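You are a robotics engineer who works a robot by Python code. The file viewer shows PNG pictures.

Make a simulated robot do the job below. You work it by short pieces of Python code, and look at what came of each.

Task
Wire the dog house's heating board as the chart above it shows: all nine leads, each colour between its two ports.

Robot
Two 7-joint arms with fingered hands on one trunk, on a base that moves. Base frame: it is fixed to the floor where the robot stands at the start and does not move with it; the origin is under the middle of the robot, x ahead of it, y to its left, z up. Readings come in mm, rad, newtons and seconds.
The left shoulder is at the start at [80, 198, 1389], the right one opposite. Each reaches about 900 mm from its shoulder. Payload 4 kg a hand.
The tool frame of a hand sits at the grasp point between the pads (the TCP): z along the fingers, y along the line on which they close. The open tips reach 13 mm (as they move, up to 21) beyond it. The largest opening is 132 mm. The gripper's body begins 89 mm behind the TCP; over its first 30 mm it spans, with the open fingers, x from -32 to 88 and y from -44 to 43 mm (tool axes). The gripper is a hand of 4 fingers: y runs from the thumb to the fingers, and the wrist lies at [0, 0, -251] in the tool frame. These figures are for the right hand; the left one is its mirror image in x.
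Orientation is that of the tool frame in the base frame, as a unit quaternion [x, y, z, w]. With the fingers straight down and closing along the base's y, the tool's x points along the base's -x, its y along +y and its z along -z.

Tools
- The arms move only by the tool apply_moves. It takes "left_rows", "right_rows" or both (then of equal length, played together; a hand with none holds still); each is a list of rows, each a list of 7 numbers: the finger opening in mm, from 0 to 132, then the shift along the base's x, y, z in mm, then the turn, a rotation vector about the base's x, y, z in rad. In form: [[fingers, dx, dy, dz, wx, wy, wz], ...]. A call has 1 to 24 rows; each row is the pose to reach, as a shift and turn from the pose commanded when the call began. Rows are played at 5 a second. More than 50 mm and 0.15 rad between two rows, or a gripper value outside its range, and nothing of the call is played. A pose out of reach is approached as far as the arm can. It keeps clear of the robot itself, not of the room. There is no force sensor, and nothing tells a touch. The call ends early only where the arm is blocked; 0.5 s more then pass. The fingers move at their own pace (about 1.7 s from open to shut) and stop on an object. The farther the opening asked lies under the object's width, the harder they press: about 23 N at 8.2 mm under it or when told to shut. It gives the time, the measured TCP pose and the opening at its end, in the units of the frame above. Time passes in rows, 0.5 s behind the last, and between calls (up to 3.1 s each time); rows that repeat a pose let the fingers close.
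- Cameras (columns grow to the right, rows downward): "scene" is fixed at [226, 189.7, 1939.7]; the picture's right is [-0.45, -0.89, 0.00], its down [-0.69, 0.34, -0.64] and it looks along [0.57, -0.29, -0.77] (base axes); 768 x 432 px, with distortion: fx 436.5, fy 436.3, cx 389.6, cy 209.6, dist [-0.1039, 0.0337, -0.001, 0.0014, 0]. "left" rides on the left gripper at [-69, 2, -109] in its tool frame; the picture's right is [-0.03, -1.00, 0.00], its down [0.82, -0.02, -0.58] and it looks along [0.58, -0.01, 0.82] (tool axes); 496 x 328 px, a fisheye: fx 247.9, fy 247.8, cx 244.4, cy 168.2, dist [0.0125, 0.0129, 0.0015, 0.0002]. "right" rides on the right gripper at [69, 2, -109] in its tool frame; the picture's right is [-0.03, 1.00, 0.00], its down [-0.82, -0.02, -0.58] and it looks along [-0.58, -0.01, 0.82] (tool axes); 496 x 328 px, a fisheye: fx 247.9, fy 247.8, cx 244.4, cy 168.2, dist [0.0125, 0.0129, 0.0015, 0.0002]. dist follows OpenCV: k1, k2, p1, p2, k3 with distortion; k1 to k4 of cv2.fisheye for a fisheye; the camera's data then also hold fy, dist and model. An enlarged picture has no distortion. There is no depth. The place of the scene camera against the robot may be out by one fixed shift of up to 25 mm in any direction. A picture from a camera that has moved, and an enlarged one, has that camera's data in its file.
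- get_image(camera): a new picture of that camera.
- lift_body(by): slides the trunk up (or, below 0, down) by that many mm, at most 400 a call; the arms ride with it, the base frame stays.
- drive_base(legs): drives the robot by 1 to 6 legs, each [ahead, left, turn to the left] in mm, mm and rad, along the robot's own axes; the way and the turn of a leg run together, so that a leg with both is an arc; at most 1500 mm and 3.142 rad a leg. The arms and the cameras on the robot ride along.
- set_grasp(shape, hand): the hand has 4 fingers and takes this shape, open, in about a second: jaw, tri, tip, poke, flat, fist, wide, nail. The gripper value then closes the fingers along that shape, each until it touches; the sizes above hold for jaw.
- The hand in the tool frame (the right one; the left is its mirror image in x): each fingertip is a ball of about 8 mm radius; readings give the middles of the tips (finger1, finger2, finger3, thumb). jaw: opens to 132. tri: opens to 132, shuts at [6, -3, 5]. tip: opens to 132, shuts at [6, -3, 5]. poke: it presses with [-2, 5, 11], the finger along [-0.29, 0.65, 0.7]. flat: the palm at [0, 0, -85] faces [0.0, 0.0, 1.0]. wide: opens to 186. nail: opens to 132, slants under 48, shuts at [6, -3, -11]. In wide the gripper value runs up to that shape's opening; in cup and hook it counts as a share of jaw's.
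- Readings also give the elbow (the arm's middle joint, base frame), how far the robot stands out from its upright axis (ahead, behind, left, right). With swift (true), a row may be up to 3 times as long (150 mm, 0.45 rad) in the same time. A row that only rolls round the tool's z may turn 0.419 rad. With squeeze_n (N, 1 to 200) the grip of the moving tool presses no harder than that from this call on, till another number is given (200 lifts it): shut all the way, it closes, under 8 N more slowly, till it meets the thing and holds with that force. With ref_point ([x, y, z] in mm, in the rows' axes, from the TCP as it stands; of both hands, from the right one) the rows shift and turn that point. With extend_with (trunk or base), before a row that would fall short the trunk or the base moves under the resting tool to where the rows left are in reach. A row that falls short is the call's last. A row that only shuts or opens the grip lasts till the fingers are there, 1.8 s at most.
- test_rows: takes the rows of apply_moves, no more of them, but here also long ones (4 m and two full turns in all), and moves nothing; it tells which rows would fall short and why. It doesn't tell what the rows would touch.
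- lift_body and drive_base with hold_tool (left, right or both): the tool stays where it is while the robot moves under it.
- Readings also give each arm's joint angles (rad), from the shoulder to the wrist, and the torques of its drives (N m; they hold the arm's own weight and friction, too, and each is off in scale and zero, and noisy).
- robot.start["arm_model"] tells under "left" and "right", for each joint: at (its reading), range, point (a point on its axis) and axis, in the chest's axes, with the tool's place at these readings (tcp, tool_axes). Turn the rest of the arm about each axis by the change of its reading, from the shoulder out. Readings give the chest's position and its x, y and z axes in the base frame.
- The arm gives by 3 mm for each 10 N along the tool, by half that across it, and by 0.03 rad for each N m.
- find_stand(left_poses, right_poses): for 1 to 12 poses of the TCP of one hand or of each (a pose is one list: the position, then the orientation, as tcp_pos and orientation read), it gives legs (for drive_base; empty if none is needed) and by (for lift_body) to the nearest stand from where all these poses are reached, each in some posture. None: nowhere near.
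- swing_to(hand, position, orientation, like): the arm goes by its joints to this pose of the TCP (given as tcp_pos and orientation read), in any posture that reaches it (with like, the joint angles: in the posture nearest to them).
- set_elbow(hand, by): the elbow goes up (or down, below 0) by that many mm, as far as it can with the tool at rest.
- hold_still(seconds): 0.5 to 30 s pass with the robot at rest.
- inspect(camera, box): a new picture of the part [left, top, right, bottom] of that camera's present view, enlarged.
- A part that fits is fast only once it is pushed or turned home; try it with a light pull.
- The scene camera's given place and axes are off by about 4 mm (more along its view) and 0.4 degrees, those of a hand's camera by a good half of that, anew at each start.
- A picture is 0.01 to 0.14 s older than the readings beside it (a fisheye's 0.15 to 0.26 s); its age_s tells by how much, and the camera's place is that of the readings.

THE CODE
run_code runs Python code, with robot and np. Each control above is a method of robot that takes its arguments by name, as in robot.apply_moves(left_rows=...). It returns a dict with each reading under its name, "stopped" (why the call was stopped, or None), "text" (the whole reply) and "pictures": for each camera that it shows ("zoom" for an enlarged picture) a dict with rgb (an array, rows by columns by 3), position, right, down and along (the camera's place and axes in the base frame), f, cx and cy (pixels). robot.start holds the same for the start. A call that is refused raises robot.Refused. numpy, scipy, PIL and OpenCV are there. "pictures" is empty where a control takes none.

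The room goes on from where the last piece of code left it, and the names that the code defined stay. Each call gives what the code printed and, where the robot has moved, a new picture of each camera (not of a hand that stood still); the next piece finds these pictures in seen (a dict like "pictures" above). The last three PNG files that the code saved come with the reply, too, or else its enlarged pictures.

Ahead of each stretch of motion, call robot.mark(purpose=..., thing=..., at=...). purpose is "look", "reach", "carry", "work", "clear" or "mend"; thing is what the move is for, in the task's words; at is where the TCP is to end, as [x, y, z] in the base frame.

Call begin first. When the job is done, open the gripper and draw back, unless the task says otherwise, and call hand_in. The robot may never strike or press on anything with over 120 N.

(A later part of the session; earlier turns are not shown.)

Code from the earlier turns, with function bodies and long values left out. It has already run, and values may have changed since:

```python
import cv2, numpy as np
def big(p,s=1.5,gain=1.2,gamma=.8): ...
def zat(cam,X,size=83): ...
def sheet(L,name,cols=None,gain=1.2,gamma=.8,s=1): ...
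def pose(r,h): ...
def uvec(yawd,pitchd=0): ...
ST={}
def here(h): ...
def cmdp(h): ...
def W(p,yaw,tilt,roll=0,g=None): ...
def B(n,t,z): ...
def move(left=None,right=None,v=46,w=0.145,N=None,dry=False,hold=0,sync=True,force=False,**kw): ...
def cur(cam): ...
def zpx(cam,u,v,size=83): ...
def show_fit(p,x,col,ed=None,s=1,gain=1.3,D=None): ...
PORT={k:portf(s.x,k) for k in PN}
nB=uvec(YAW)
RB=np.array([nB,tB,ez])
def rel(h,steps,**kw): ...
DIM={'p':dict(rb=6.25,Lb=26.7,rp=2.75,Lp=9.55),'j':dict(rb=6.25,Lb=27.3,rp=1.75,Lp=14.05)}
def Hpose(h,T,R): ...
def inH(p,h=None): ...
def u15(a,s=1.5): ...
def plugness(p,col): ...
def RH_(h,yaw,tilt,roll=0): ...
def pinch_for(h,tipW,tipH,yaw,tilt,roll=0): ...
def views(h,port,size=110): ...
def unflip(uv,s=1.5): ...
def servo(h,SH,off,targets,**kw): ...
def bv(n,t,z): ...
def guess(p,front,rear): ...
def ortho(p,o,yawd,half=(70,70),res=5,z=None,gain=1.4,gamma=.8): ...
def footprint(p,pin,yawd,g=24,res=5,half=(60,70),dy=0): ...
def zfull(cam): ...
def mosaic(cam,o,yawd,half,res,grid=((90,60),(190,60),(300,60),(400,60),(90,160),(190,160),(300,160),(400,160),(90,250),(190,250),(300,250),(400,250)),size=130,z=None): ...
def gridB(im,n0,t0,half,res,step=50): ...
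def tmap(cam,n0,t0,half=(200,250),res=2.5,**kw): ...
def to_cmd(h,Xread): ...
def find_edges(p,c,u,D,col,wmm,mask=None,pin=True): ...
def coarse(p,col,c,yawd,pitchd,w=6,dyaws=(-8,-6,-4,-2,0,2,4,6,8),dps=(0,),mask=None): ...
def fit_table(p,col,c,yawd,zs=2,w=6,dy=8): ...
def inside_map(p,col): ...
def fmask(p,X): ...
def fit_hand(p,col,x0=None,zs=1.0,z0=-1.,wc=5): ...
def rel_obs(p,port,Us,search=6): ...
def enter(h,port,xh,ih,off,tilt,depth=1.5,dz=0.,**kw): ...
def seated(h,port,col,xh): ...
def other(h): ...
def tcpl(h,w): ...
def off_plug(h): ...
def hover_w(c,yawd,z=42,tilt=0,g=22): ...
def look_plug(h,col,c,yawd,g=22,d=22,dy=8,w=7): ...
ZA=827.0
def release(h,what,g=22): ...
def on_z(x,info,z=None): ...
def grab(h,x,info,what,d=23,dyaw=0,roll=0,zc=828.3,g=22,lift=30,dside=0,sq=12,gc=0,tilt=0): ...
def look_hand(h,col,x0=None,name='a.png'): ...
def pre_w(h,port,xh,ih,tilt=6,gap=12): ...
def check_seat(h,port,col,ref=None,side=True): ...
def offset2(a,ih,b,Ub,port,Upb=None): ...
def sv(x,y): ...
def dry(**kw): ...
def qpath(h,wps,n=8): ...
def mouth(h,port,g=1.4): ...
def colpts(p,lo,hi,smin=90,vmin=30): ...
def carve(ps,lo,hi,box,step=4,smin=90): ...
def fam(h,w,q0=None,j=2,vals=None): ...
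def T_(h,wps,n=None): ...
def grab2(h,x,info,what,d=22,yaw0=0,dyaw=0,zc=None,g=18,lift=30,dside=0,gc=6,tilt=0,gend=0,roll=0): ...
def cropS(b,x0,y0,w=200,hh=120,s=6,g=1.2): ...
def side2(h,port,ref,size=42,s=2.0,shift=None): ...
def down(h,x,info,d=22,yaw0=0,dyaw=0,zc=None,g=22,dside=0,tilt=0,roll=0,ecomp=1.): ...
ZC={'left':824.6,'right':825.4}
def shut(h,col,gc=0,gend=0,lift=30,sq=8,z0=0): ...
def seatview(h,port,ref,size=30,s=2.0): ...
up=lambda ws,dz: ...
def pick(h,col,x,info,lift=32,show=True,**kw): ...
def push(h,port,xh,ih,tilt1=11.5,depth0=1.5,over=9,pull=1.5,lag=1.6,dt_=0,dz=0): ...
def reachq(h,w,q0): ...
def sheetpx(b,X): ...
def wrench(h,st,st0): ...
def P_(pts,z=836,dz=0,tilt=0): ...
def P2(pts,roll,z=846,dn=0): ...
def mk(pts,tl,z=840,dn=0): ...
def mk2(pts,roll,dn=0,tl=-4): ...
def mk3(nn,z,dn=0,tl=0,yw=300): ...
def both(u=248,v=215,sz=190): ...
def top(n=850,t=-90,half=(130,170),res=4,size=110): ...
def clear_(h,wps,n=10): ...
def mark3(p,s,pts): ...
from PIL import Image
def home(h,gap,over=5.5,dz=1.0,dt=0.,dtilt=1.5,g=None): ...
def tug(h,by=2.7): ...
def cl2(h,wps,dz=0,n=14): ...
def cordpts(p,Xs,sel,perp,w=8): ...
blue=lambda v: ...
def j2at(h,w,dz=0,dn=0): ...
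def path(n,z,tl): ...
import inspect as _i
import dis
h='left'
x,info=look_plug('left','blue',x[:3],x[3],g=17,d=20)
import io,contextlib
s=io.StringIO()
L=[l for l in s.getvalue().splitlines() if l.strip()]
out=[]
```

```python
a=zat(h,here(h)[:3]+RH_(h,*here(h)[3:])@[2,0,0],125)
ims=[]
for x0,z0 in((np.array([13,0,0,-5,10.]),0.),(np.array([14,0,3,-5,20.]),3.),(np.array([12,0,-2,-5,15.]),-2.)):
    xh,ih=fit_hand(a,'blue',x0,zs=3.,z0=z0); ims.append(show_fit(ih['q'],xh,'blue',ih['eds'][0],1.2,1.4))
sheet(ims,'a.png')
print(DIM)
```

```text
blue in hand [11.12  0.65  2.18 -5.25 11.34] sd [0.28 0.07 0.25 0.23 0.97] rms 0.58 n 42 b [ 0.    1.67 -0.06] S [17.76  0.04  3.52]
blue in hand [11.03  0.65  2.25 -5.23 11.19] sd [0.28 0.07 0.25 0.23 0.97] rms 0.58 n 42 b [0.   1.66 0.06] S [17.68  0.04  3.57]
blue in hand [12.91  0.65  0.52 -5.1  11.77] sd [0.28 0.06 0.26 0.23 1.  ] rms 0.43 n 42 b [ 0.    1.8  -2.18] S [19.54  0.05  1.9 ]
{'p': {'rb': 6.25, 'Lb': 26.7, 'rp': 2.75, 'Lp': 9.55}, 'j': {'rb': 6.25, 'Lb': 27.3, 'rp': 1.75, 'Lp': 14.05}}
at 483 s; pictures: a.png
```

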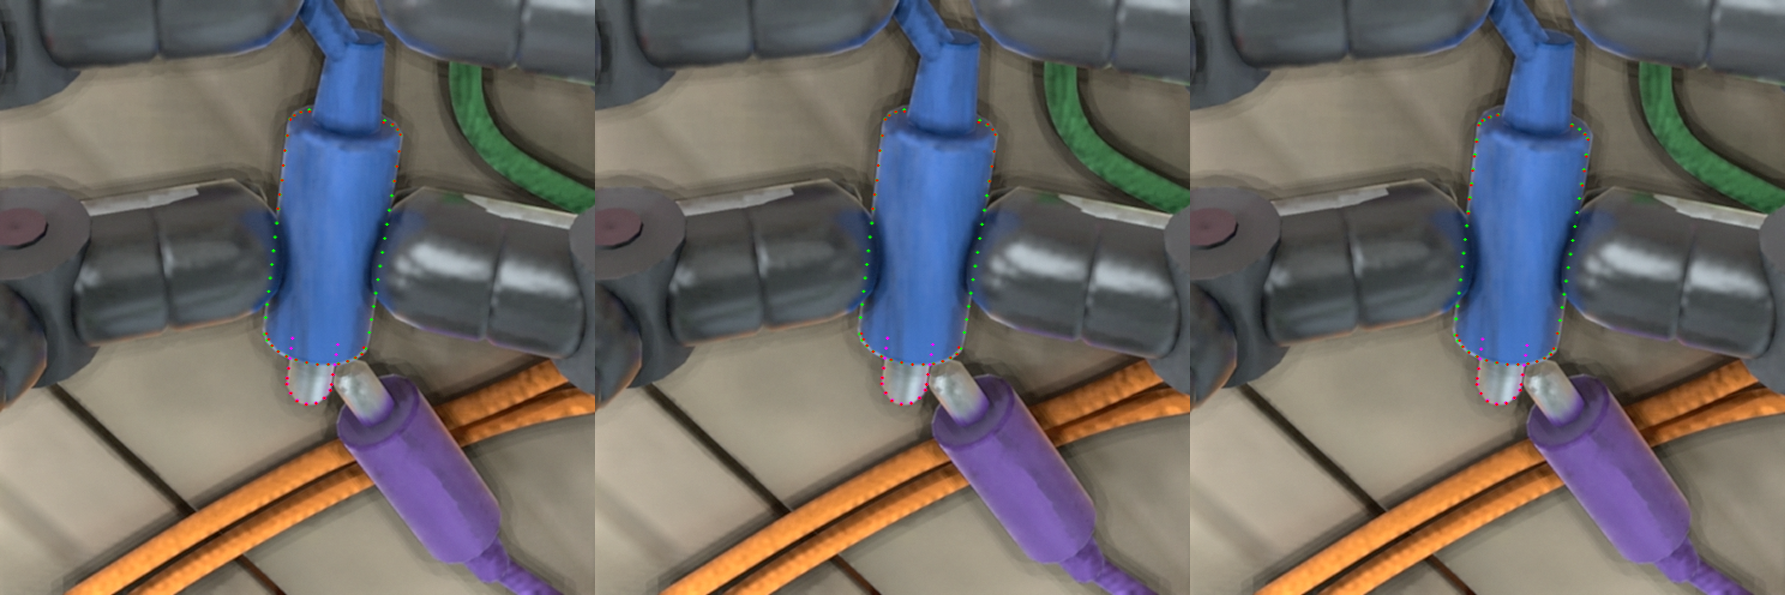

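```python
pr=cur('right')
b=zat('right',here('left')[:3]+[0,0,45],150)
sheet([big(b,1.5,1.4)[::-1,::-1],big(robot.get_image(camera='right')['pictures']['right'],2,1.3)[::-1,::-1]],'a.png')
cur('left'); 
```

```text
at 483 s; pictures: a.png
```

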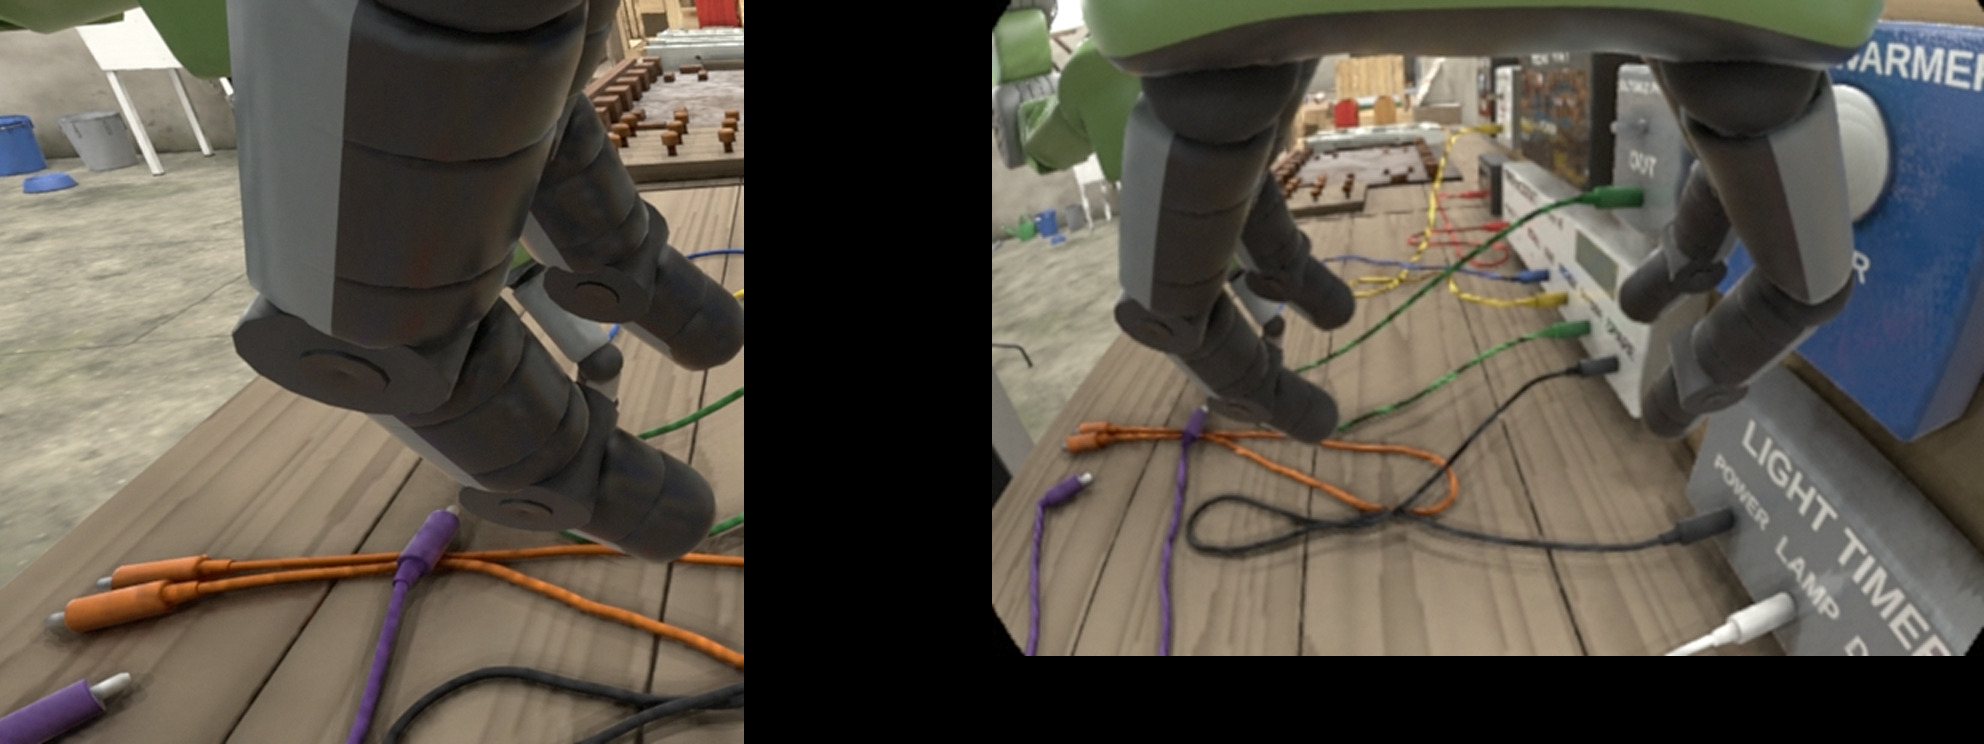

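```python
robot.mark(purpose='carry',thing='blue plug to the vent fan',at=tcpl('left',W(PORT['vent']-40*nB,369,5)[0]))
r=rel(h,[(2,[0,0,6],[2,3,-2]),(2,bv(-2,6,20),[8,7,-5])],squeeze_n=30)
print(r['left_fingertips'])
xh,ih,im=look_hand(h,'blue',np.array([13,0,0,-3,5.]))
sheet([im,big(zpx(h,250,130,260),1.3,1.4)],'a.png')
```

```text
left at [ 732.49 -112.33  863.15  250.46    0.16    0.03] err [-0.56 -0.86 -0.75 -0.24  0.16  0.03] grip 2.9 tq [0.02, 4.16, 9.67, 5.54, -0.05, 0.17, 0.04]
[[-17.6, 4.6, -13.3], [17.2, 10.5, -11.6], [18.8, -11.1, -11.7], [-17.6, -6.0, -12.8]]
blue in hand [11.4  -0.68  2.46 -4.12 12.76] sd [0.25 0.06 0.23 0.21 0.93] rms 0.38 n 42 b [ 0.    0.14 -0.13] S [18.01 -1.15  3.96]
at 484 s; pictures: scene, left, a.png
```

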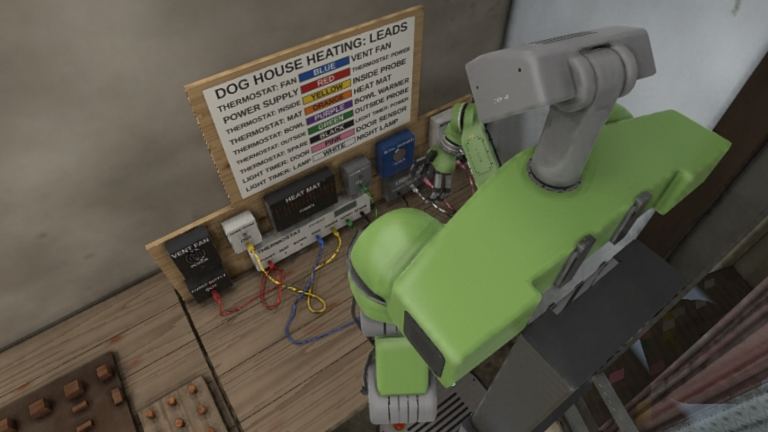

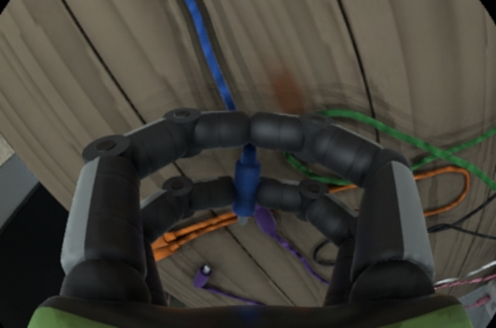

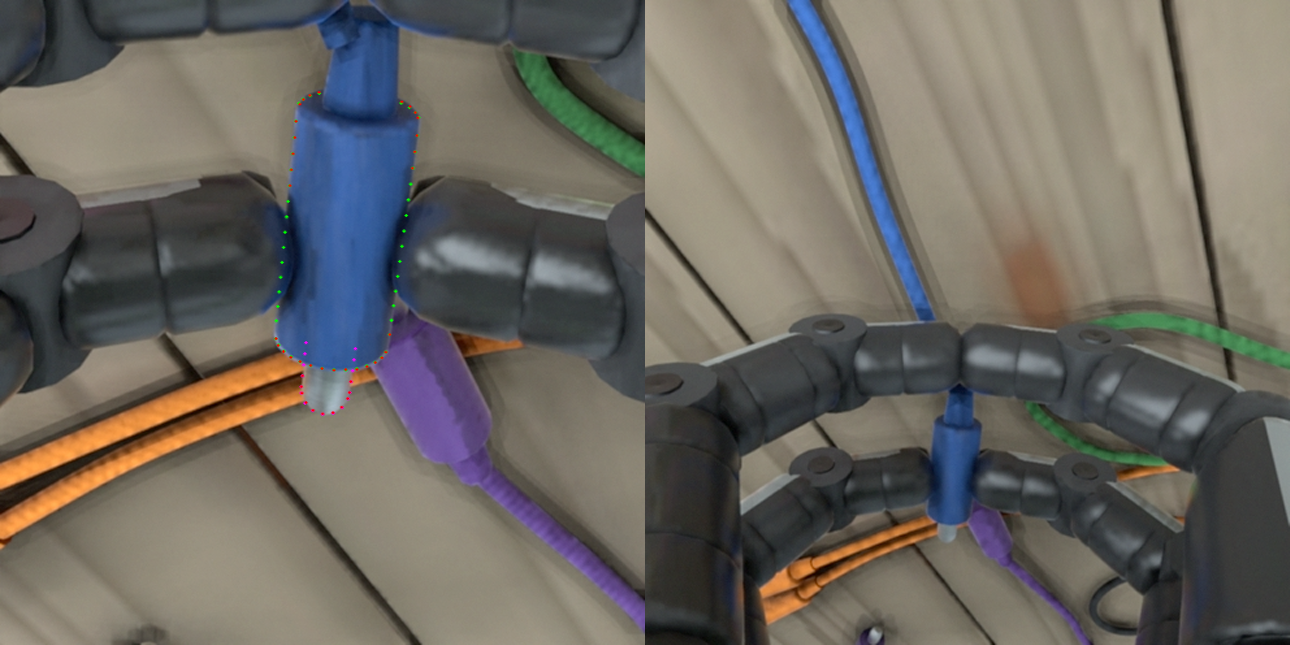

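```python
tgt=B(680,-213,ZC['left']+1.2)
robot.mark(purpose='mend',thing='blue plug: set down to grip it nearer its tail',at=tcpl('left',W(tgt,252,-3)[0]))
c0=cmdp(h);D=tgt-c0[:3];A=np.array([252,-3,0])-c0[3:];u=uvec(248)
r=rel(h,[(2,np.r_[D[:2]*.6,D[2]*.35],A*.6),(2,np.r_[D[:2],D[2]+9],A),(2,D+[0,0,2],A),(2,D,A),(20,D,A),(20,D+[0,0,10],A),(20,D+[0,0,26]-8*u,A+[0,3,0])],squeeze_n=12)
x,info=look_plug('left','blue',np.r_[(tgt+11.4*u)[:2],ZA],248,g=20,d=21)
print(RB@x[:3])
```

```text
left at [706.77 -97.22 851.26 251.93  -0.12   0.23] err [-1.17 -0.59 -0.54 -0.07 -0.12  0.23] grip 21.3 tq [-0.65, 2.53, 8.9, 5.38, -0.17, 0.24, -0.01]
blue fit [ 707.19 -120.56  828.21  247.48    0.22] rms 0.43 n 53 score 0.20 sd [0.1  0.38 0.41]
[ 679.64 -229.66  828.21]
at 486 s; pictures: scene, left, a.png
```

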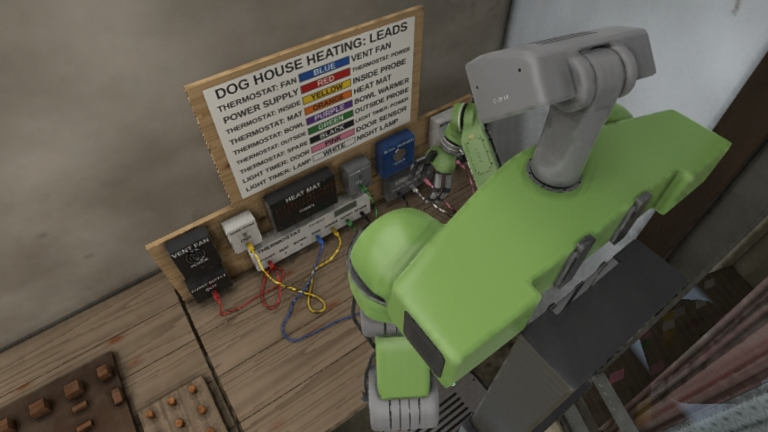

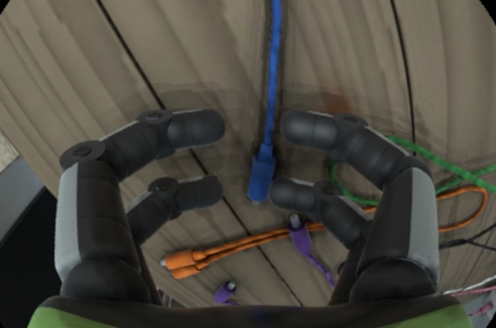

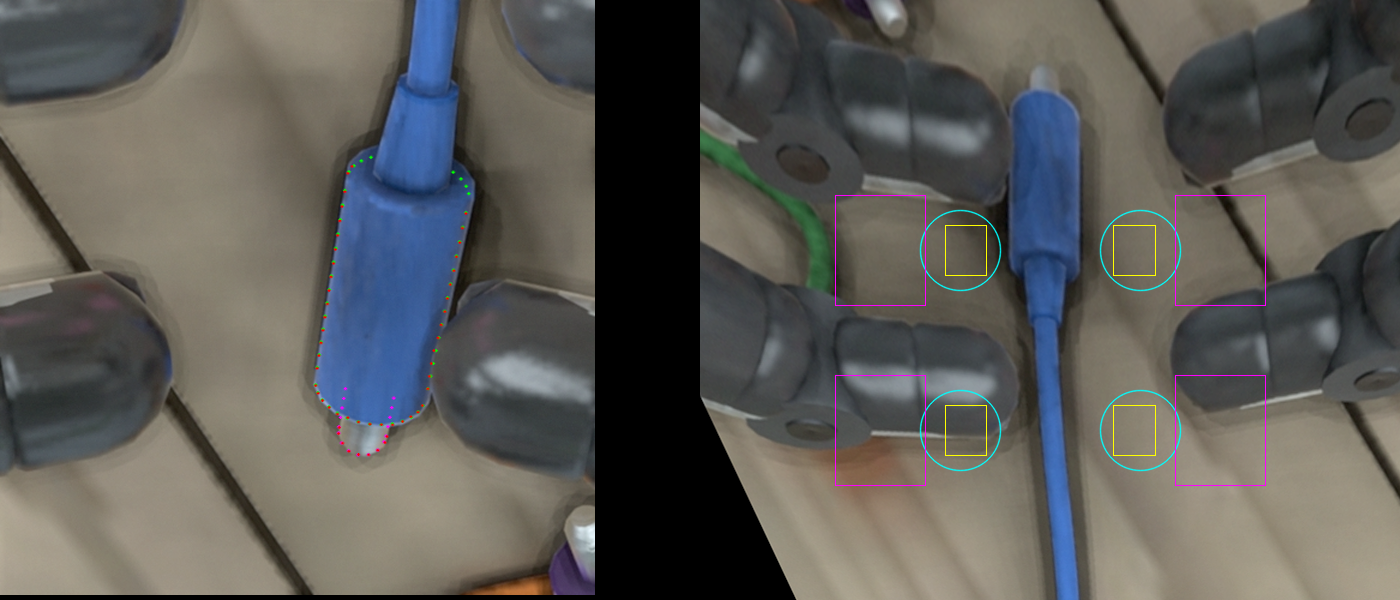

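```python
x,info=look_plug('left','blue',x[:3],x[3],g=22,d=21)
print(RB@x[:3], RB@on_z(x,info))
```

```text
blue fit [ 707.97 -117.41  831.71  247.24   -0.04] rms 0.81 n 58 score 0.34 sd [0.09 0.29 0.3 ]
[ 680.9  -226.67  831.71] [ 679.46 -230.56  827.  ]
at 486 s; pictures: a.png
```

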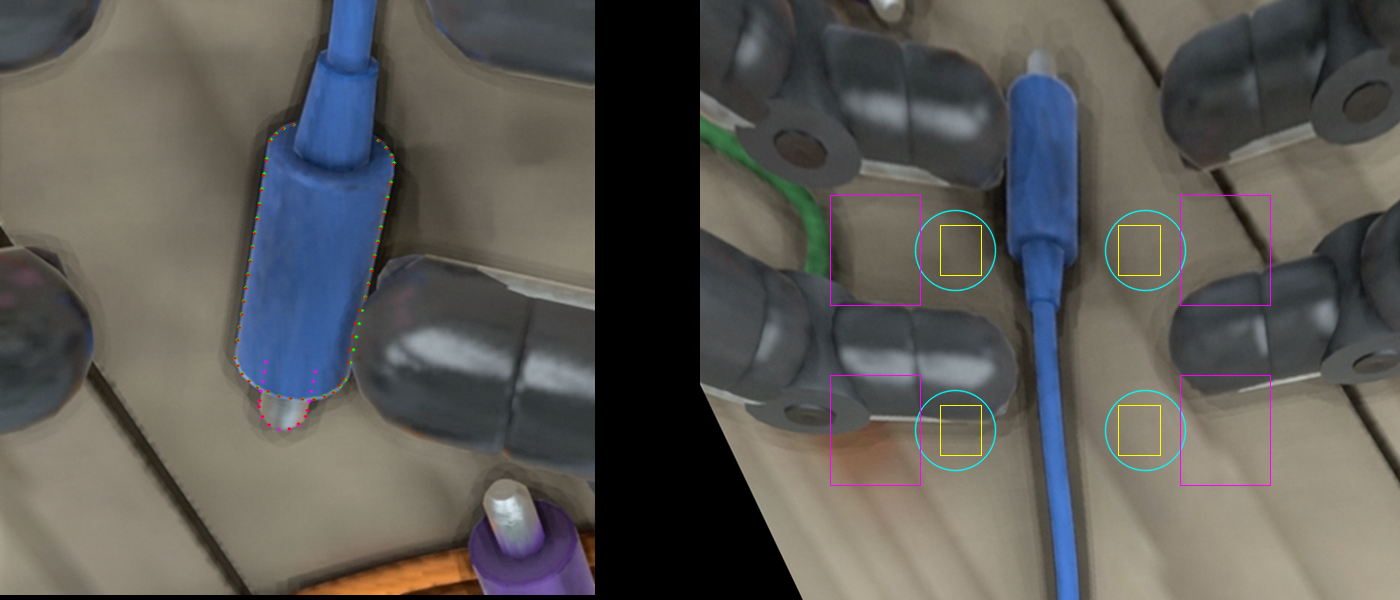

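```python
xh,ih=pick('left','blue',x,info,d=22,g=20,gc=6,lift=18)
```

```text
left at [ 715.17 -100.83  841.88  247.32   -0.06   -0.1 ] err [-1.2   0.01 -0.72  0.04 -0.06 -0.1 ] grip 7.7 tq [-1.02, 2.85, 8.86, 5.56, -0.17, 0.23, 0.0]
tips [[-17.6, 6.0, -13.6], [17.1, 12.4, -12.5], [18.1, -11.6, -10.7], [-18.9, -10.7, -12.8]]
blue in hand [22.06 -0.38 -0.06 -0.9   1.04] sd [0.46 0.05 0.37 0.37 0.88] rms 0.32 n 36 b [ 0.   -0.03 -0.46] S [28.86 -0.49  0.07]
at 489 s; pictures: scene, left, a.png
```

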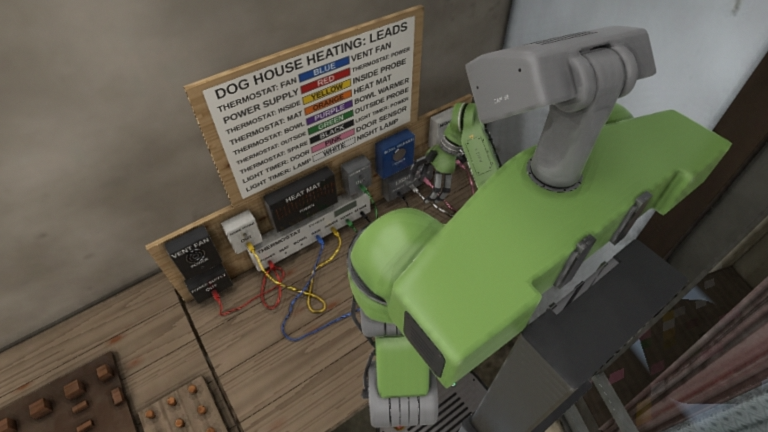

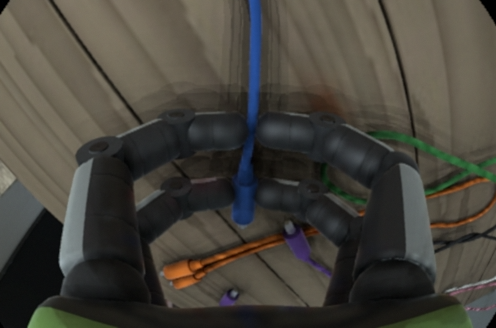

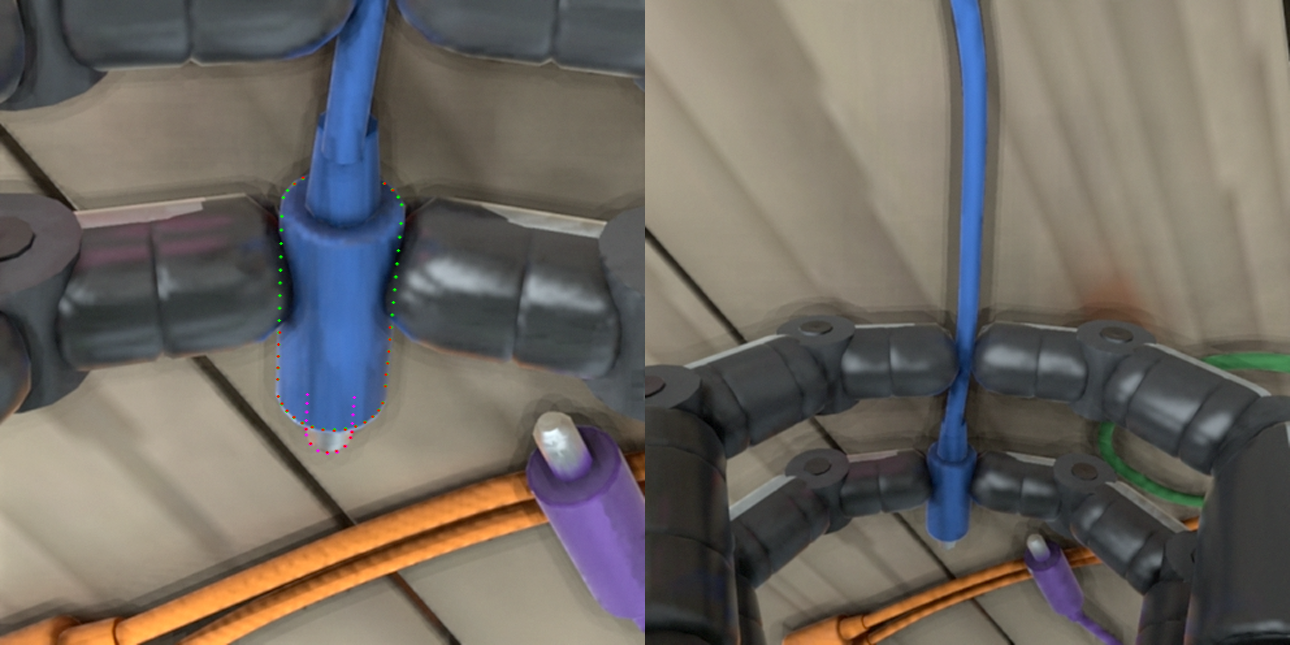

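```python
port='vent';cur('right')
b=zat('right',PORT[port]-10*nB,40)
sheet([big(b,1.3,1.4)[::-1,::-1]],'a.png')
ih['S']=np.array([28.8,-.4,-2.])
pw=pre_w(h,port,xh,ih,tilt=2.5,gap=12);print(pw,RB@pw[:3])
wps=[W(B(725,-185,885),262,0,g=2),W(B(795,-70,915),292,0,g=2),W(B(835,75,955),338,1,g=2),W(B(905,175,986),368,2.5,g=2),(pw,2.)]
print(T_(h,wps));print(T_(h,up(wps,15)))
try: print(cl2(h,wps,0,20))
except Exception as e: print(e)
```

```text
[928.53 332.2  986.73 369.89   2.5    0.  ] [969.06 182.92 986.73]
every row is in reach
every row is in reach
[ 707. -202.  865.] d391 j2 -0.60 j3 0.76 j4 1.59 j5 2.37 j6 2.19 j7 -0.70 e0 el[ 447.  -37. 1085.]
[ 722. -188.  883.] d382 j2 -0.60 j3 0.81 j4 1.59 j5 2.32 j6 2.26 j7 -0.70 e0 el[ 451.  -41. 1088.]
[ 738. -170.  892.] d380 j2 -0.59 j3 0.84 j4 1.58 j5 2.29 j6 2.31 j7 -0.69 e0 el[ 457.  -45. 1090.]
[ 756. -144.  900.] d381 j2 -0.58 j3 0.86 j4 1.56 j5 2.27 j6 2.34 j7 -0.70 e0 el[ 464.  -49. 1091.]
[ 773. -116.  905.] d384 j2 -0.55 j3 0.88 j4 1.53 j5 2.25 j6 2.37 j7 -0.71 e0 el[ 474.  -52. 1093.]
[788. -88. 911.] d388 j2 -0.52 j3 0.89 j4 1.51 j5 2.24 j6 2.39 j7 -0.70 e0 el[ 484.  -52. 1094.]
[797. -63. 917.] d390 j2 -0.50 j3 0.91 j4 1.49 j5 2.22 j6 2.42 j7 -0.68 e0 el[ 492.  -51. 1096.]
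[804. -41. 923.] d392 j2 -0.49 j3 0.92 j4 1.47 j5 2.20 j6 2.45 j7 -0.65 e0 el[ 498.  -50. 1097.]
[810. -20. 928.] d393 j2 -0.47 j3 0.93 j4 1.46 j5 2.18 j6 2.48 j7 -0.62 e0 el[ 505.  -47. 1099.]
[814.   1. 934.] d396 j2 -0.44 j3 0.93 j4 1.44 j5 2.16 j6 2.50 j7 -0.58 e0 el[ 511.  -44. 1100.]
[819.  21. 940.] d399 j2 -0.42 j3 0.94 j4 1.43 j5 2.14 j6 2.53 j7 -0.53 e0 el[ 519.  -40. 1102.]
[824.  41. 945.] d403 j2 -0.39 j3 0.94 j4 1.41 j5 2.13 j6 2.55 j7 -0.49 e0 el[ 527.  -35. 1103.]
[831.  62. 951.] d409 j2 -0.34 j3 0.93 j4 1.38 j5 2.11 j6 2.57 j7 -0.43 e0 el[ 536.  -28. 1106.]
[838.  84. 958.] d417 j2 -0.29 j3 0.93 j4 1.35 j5 2.10 j6 2.59 j7 -0.38 e0 el[ 548.  -20. 1108.]
[848. 105. 965.] d427 j2 -0.23 j3 0.91 j4 1.31 j5 2.09 j6 2.61 j7 -0.31 e0 el[ 560.  -11. 1112.]
[859. 126. 972.] d439 j2 -0.15 j3 0.88 j4 1.28 j5 2.08 j6 2.62 j7 -0.23 e0 el[ 574.   -0. 1116.]
[874. 147. 979.] d455 j2 -0.06 j3 0.84 j4 1.24 j5 2.09 j6 2.62 j7 -0.14 e0 el[ 591.   12. 1121.]
[897. 170. 985.] d480 j2 0.08 j3 0.75 j4 1.17 j5 2.11 j6 2.59 j7 -0.02 e0 el[ 615.   28. 1129.]
[932. 181. 987.] d513 j2 0.25 j3 0.63 j4 1.09 j5 2.18 j6 2.50 j7 0.10 e0 el[ 644.   40. 1141.]
[969. 183. 987.] d545 j2 0.41 j3 0.51 j4 0.99 j5 2.25 j6 2.40 j7 0.22 e0 el[ 673.   48. 1157.]
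None
at 489 s; pictures: scene, a.png
```

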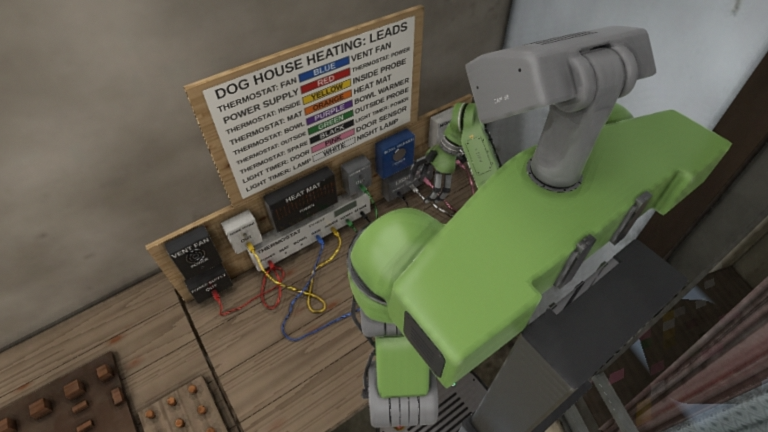

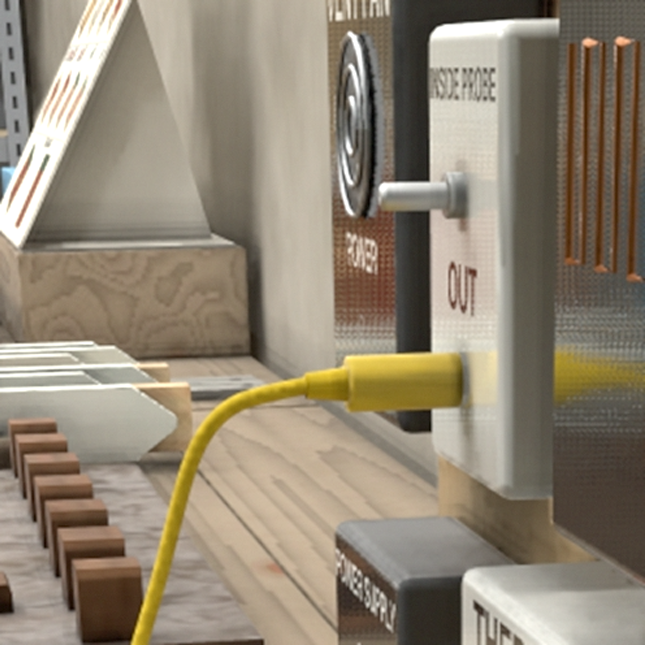

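```python
wr=[W(B(830,-215,1025),76,26,g=80)]
print(T_('right',wr))
robot.mark(purpose='carry',thing='blue plug to the vent fan',at=tcpl('left',pw))
r=rel(h,[(2,[0,0,2]),(2,[0,0,12])],squeeze_n=30);print(r['left_fingertips'])
r=move(left=wps,right=wr,sync=False,hold=1)
a,b=views(h,port);xh,ih=fit_hand(a,'blue',xh)
sheet([show_fit(ih['q'],xh,'blue',ih['eds'][0],1.5,1.4),big(b,1.5,1.2)[::-1,::-1]],'a.png')
```

```text
every row is in reach
left at [ 716.57 -100.93  853.98  247.32   -0.06   -0.1 ] err [ 0.2  -0.09 -0.62  0.04 -0.06 -0.1 ] grip 3.9 tq [-0.07, 3.17, 8.39, 5.39, -0.17, 0.2, 0.03]
[[-17.9, 5.1, -13.1], [18.2, 11.1, -11.3], [17.1, -10.9, -11.4], [-17.8, -7.5, -13.3]]
left n 18 at [928.04 329.75 987.39 369.88   2.55   0.24] err [-0.49 -2.45  0.66 -0.02  0.05  0.24] grip 1.2
right n 18 at [ 854.05  -81.34 1024.83   76.51   26.24    0.06] err [ 0.64  1.23 -0.17  0.51  0.24  0.06] grip 77.8
blue in hand [17.51 -0.7  -2.25  0.23 -2.2 ] sd [0.61 0.05 0.47 0.23 1.15] rms 0.35 n 27 b [ 0.   -0.77 -1.58] S [24.31 -0.67 -2.52]
at 494 s; pictures: scene, right, left, a.png
```

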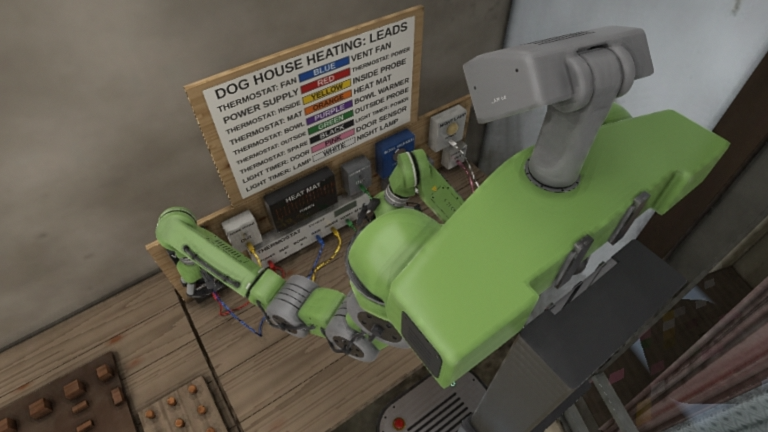

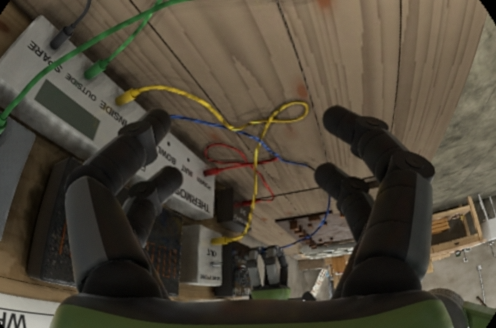

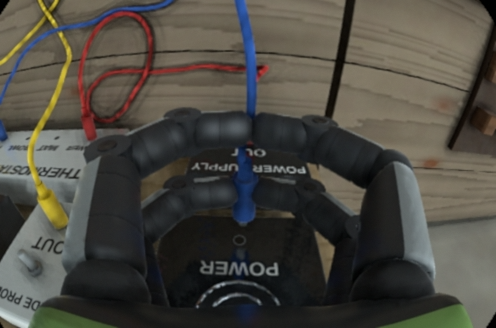

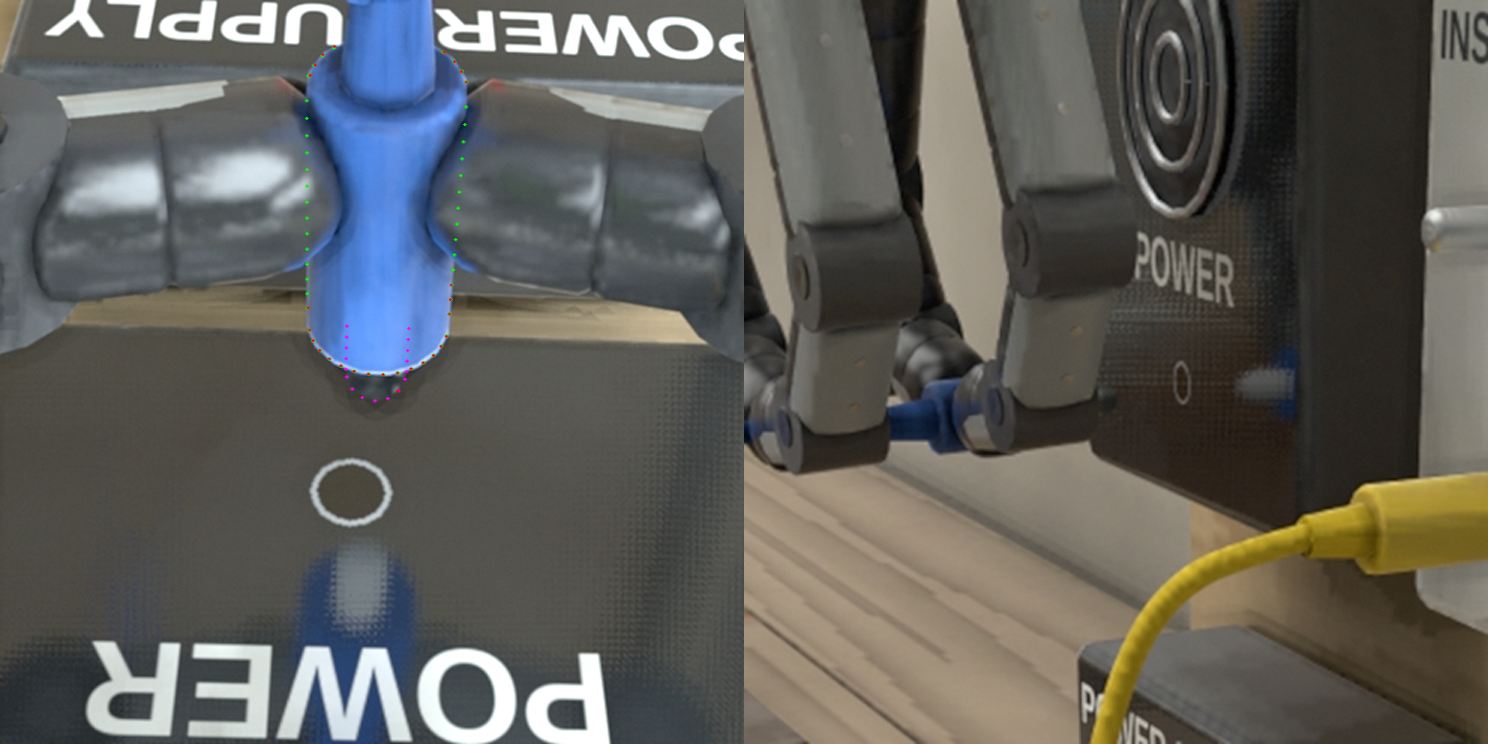

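```python
cropS(b,300,330,200,130,6)
```

```text
at 494 s; pictures: none, as the robot has not moved
```

```python
Image.fromarray(cropS(b,1060,340,260,110,6,g=2.0)).save('a.png')
```

```text
at 494 s; pictures: a.png
```

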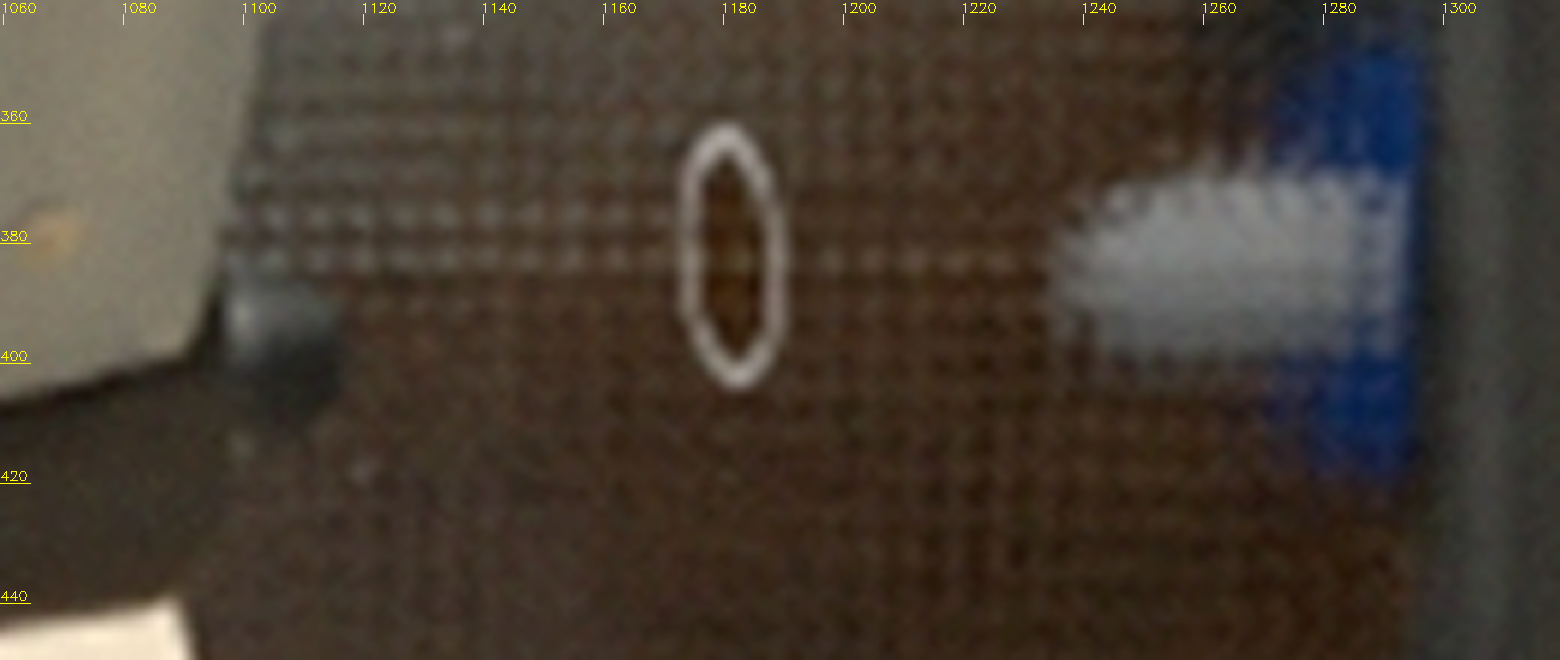

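```python
off=offset2(a,ih,b,sv(1103.3,398.5),port,sv(1181.2,382))
Hp,HR=Hpose(h,*pose(ST,h));print(HR.T@(PORT[port]+RB.T@off-Hp-(0*Hp)))
```

```text
own port r 3.25 e 0.031 cam shift [-1.12  4.32 -1.4 ] mono [-18.44   1.63   0.07]
side port r 2.93 e 0.106 cam shift [-5.67  2.74  1.05] two views [-15.73   1.74  -2.07] [0.09, 0.09]
[25.81  3.72 -6.15]
at 494 s; pictures: none, as the robot has not moved
```

```python
ih['S']=np.array([27.,-.7,-4.3])
r=enter(h,port,xh,ih,off,3.0,depth=2,dz=0.7)
a,b=mouth(h,port)
```

```text
left at [944.34 332.33 989.15 368.94   2.75  -0.1 ] err [-1.89 -1.45 -0.11  0.18 -0.25 -0.1 ] grip 1.0 tq [-1.68, 17.84, 13.19, 5.93, 0.48, 0.03, 0.08]
at 496 s; pictures: scene, left, a.png
```

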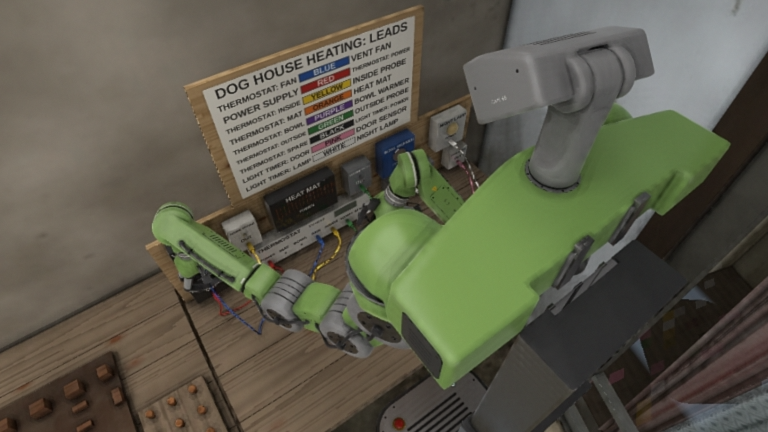

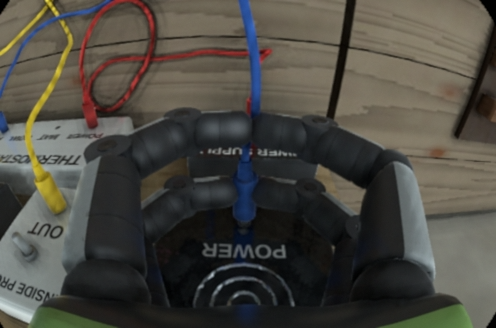

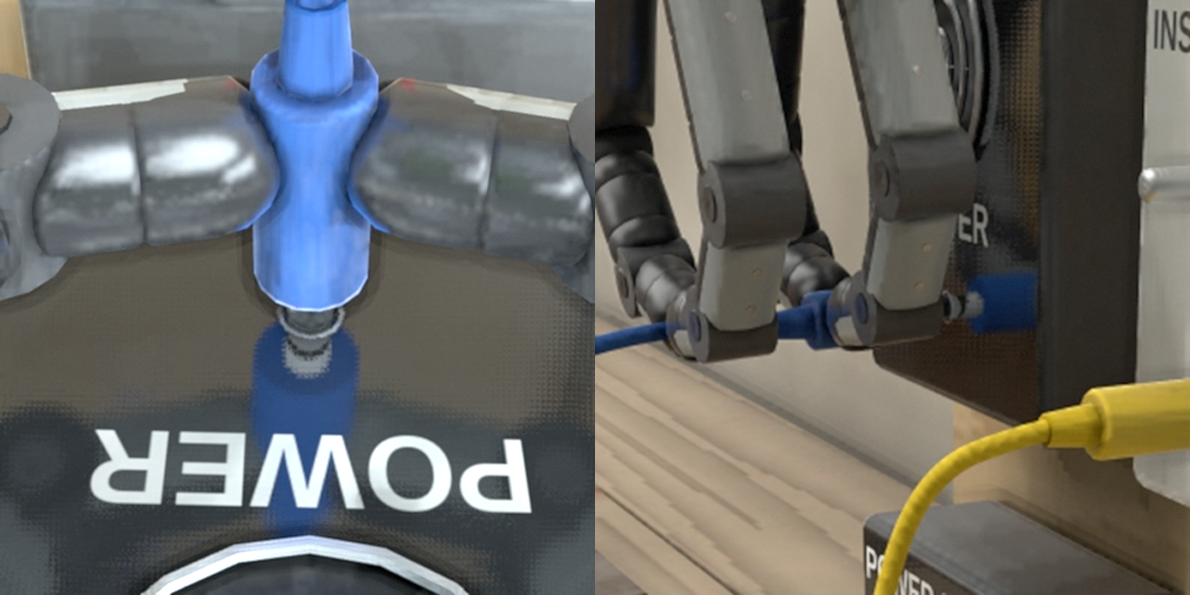

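```python
st0=dict(ST);p0=here(h)
r=home(h,6.0,over=6.0,dz=1.2,dtilt=1.2)
print(RB@(here(h)-p0)[:3]); 
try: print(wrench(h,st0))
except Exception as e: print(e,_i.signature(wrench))
a,b=mouth(h,port)
```

```text
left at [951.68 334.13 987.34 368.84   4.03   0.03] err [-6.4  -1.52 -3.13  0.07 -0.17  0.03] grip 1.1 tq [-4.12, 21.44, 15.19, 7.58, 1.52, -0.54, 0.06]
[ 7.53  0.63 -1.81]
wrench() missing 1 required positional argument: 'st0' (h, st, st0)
at 497 s; pictures: scene, left, a.png
```

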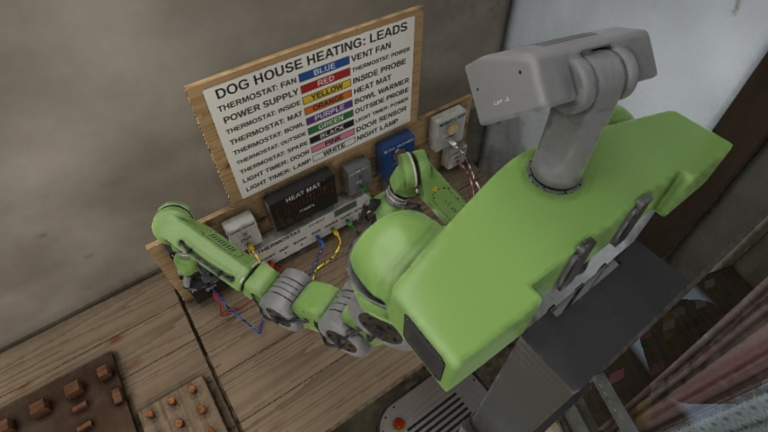

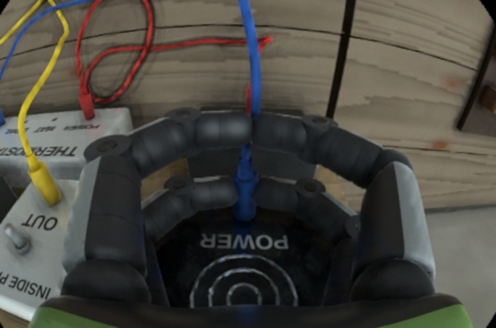

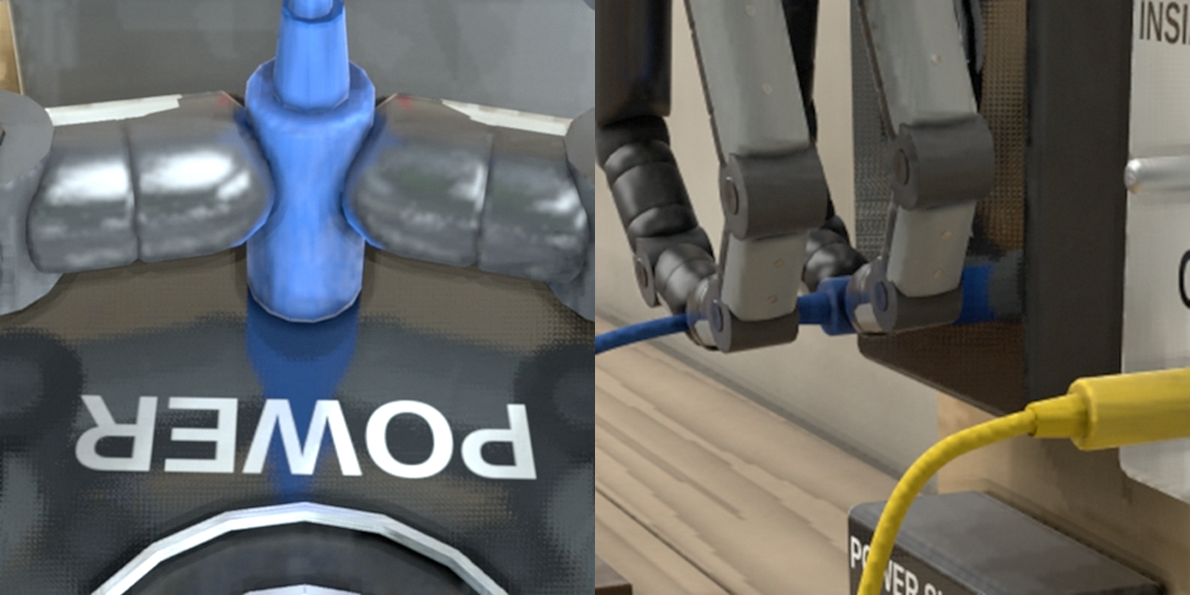

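```python
print(wrench(h,ST,st0));p1=here(h)
r=tug(h,4.5);print(RB@(here(h)-p1)[:3],wrench(h,ST,st0))
a,b=mouth(h,port)
```

```text
(array([10.39, -0.13, -0.25]), array([ 0.04,  0.08, -0.18,  0.11,  0.  , -0.  , -0.02]))
left at [951.36 333.81 988.07 368.85   4.15   0.14] err [ 4.2  -0.12 -0.04  0.08 -0.05  0.14] grip 1.0 tq [0.32, 12.93, 10.36, 3.72, -0.41, 0.99, -0.06]
[-0.37 -0.27  0.74] (array([-12.51,  -1.65,  -0.2 ]), array([-0.06, -0.07,  0.19, -0.12, -0.01, -0.02, -0.11]))
at 498 s; pictures: scene, right, a.png
```

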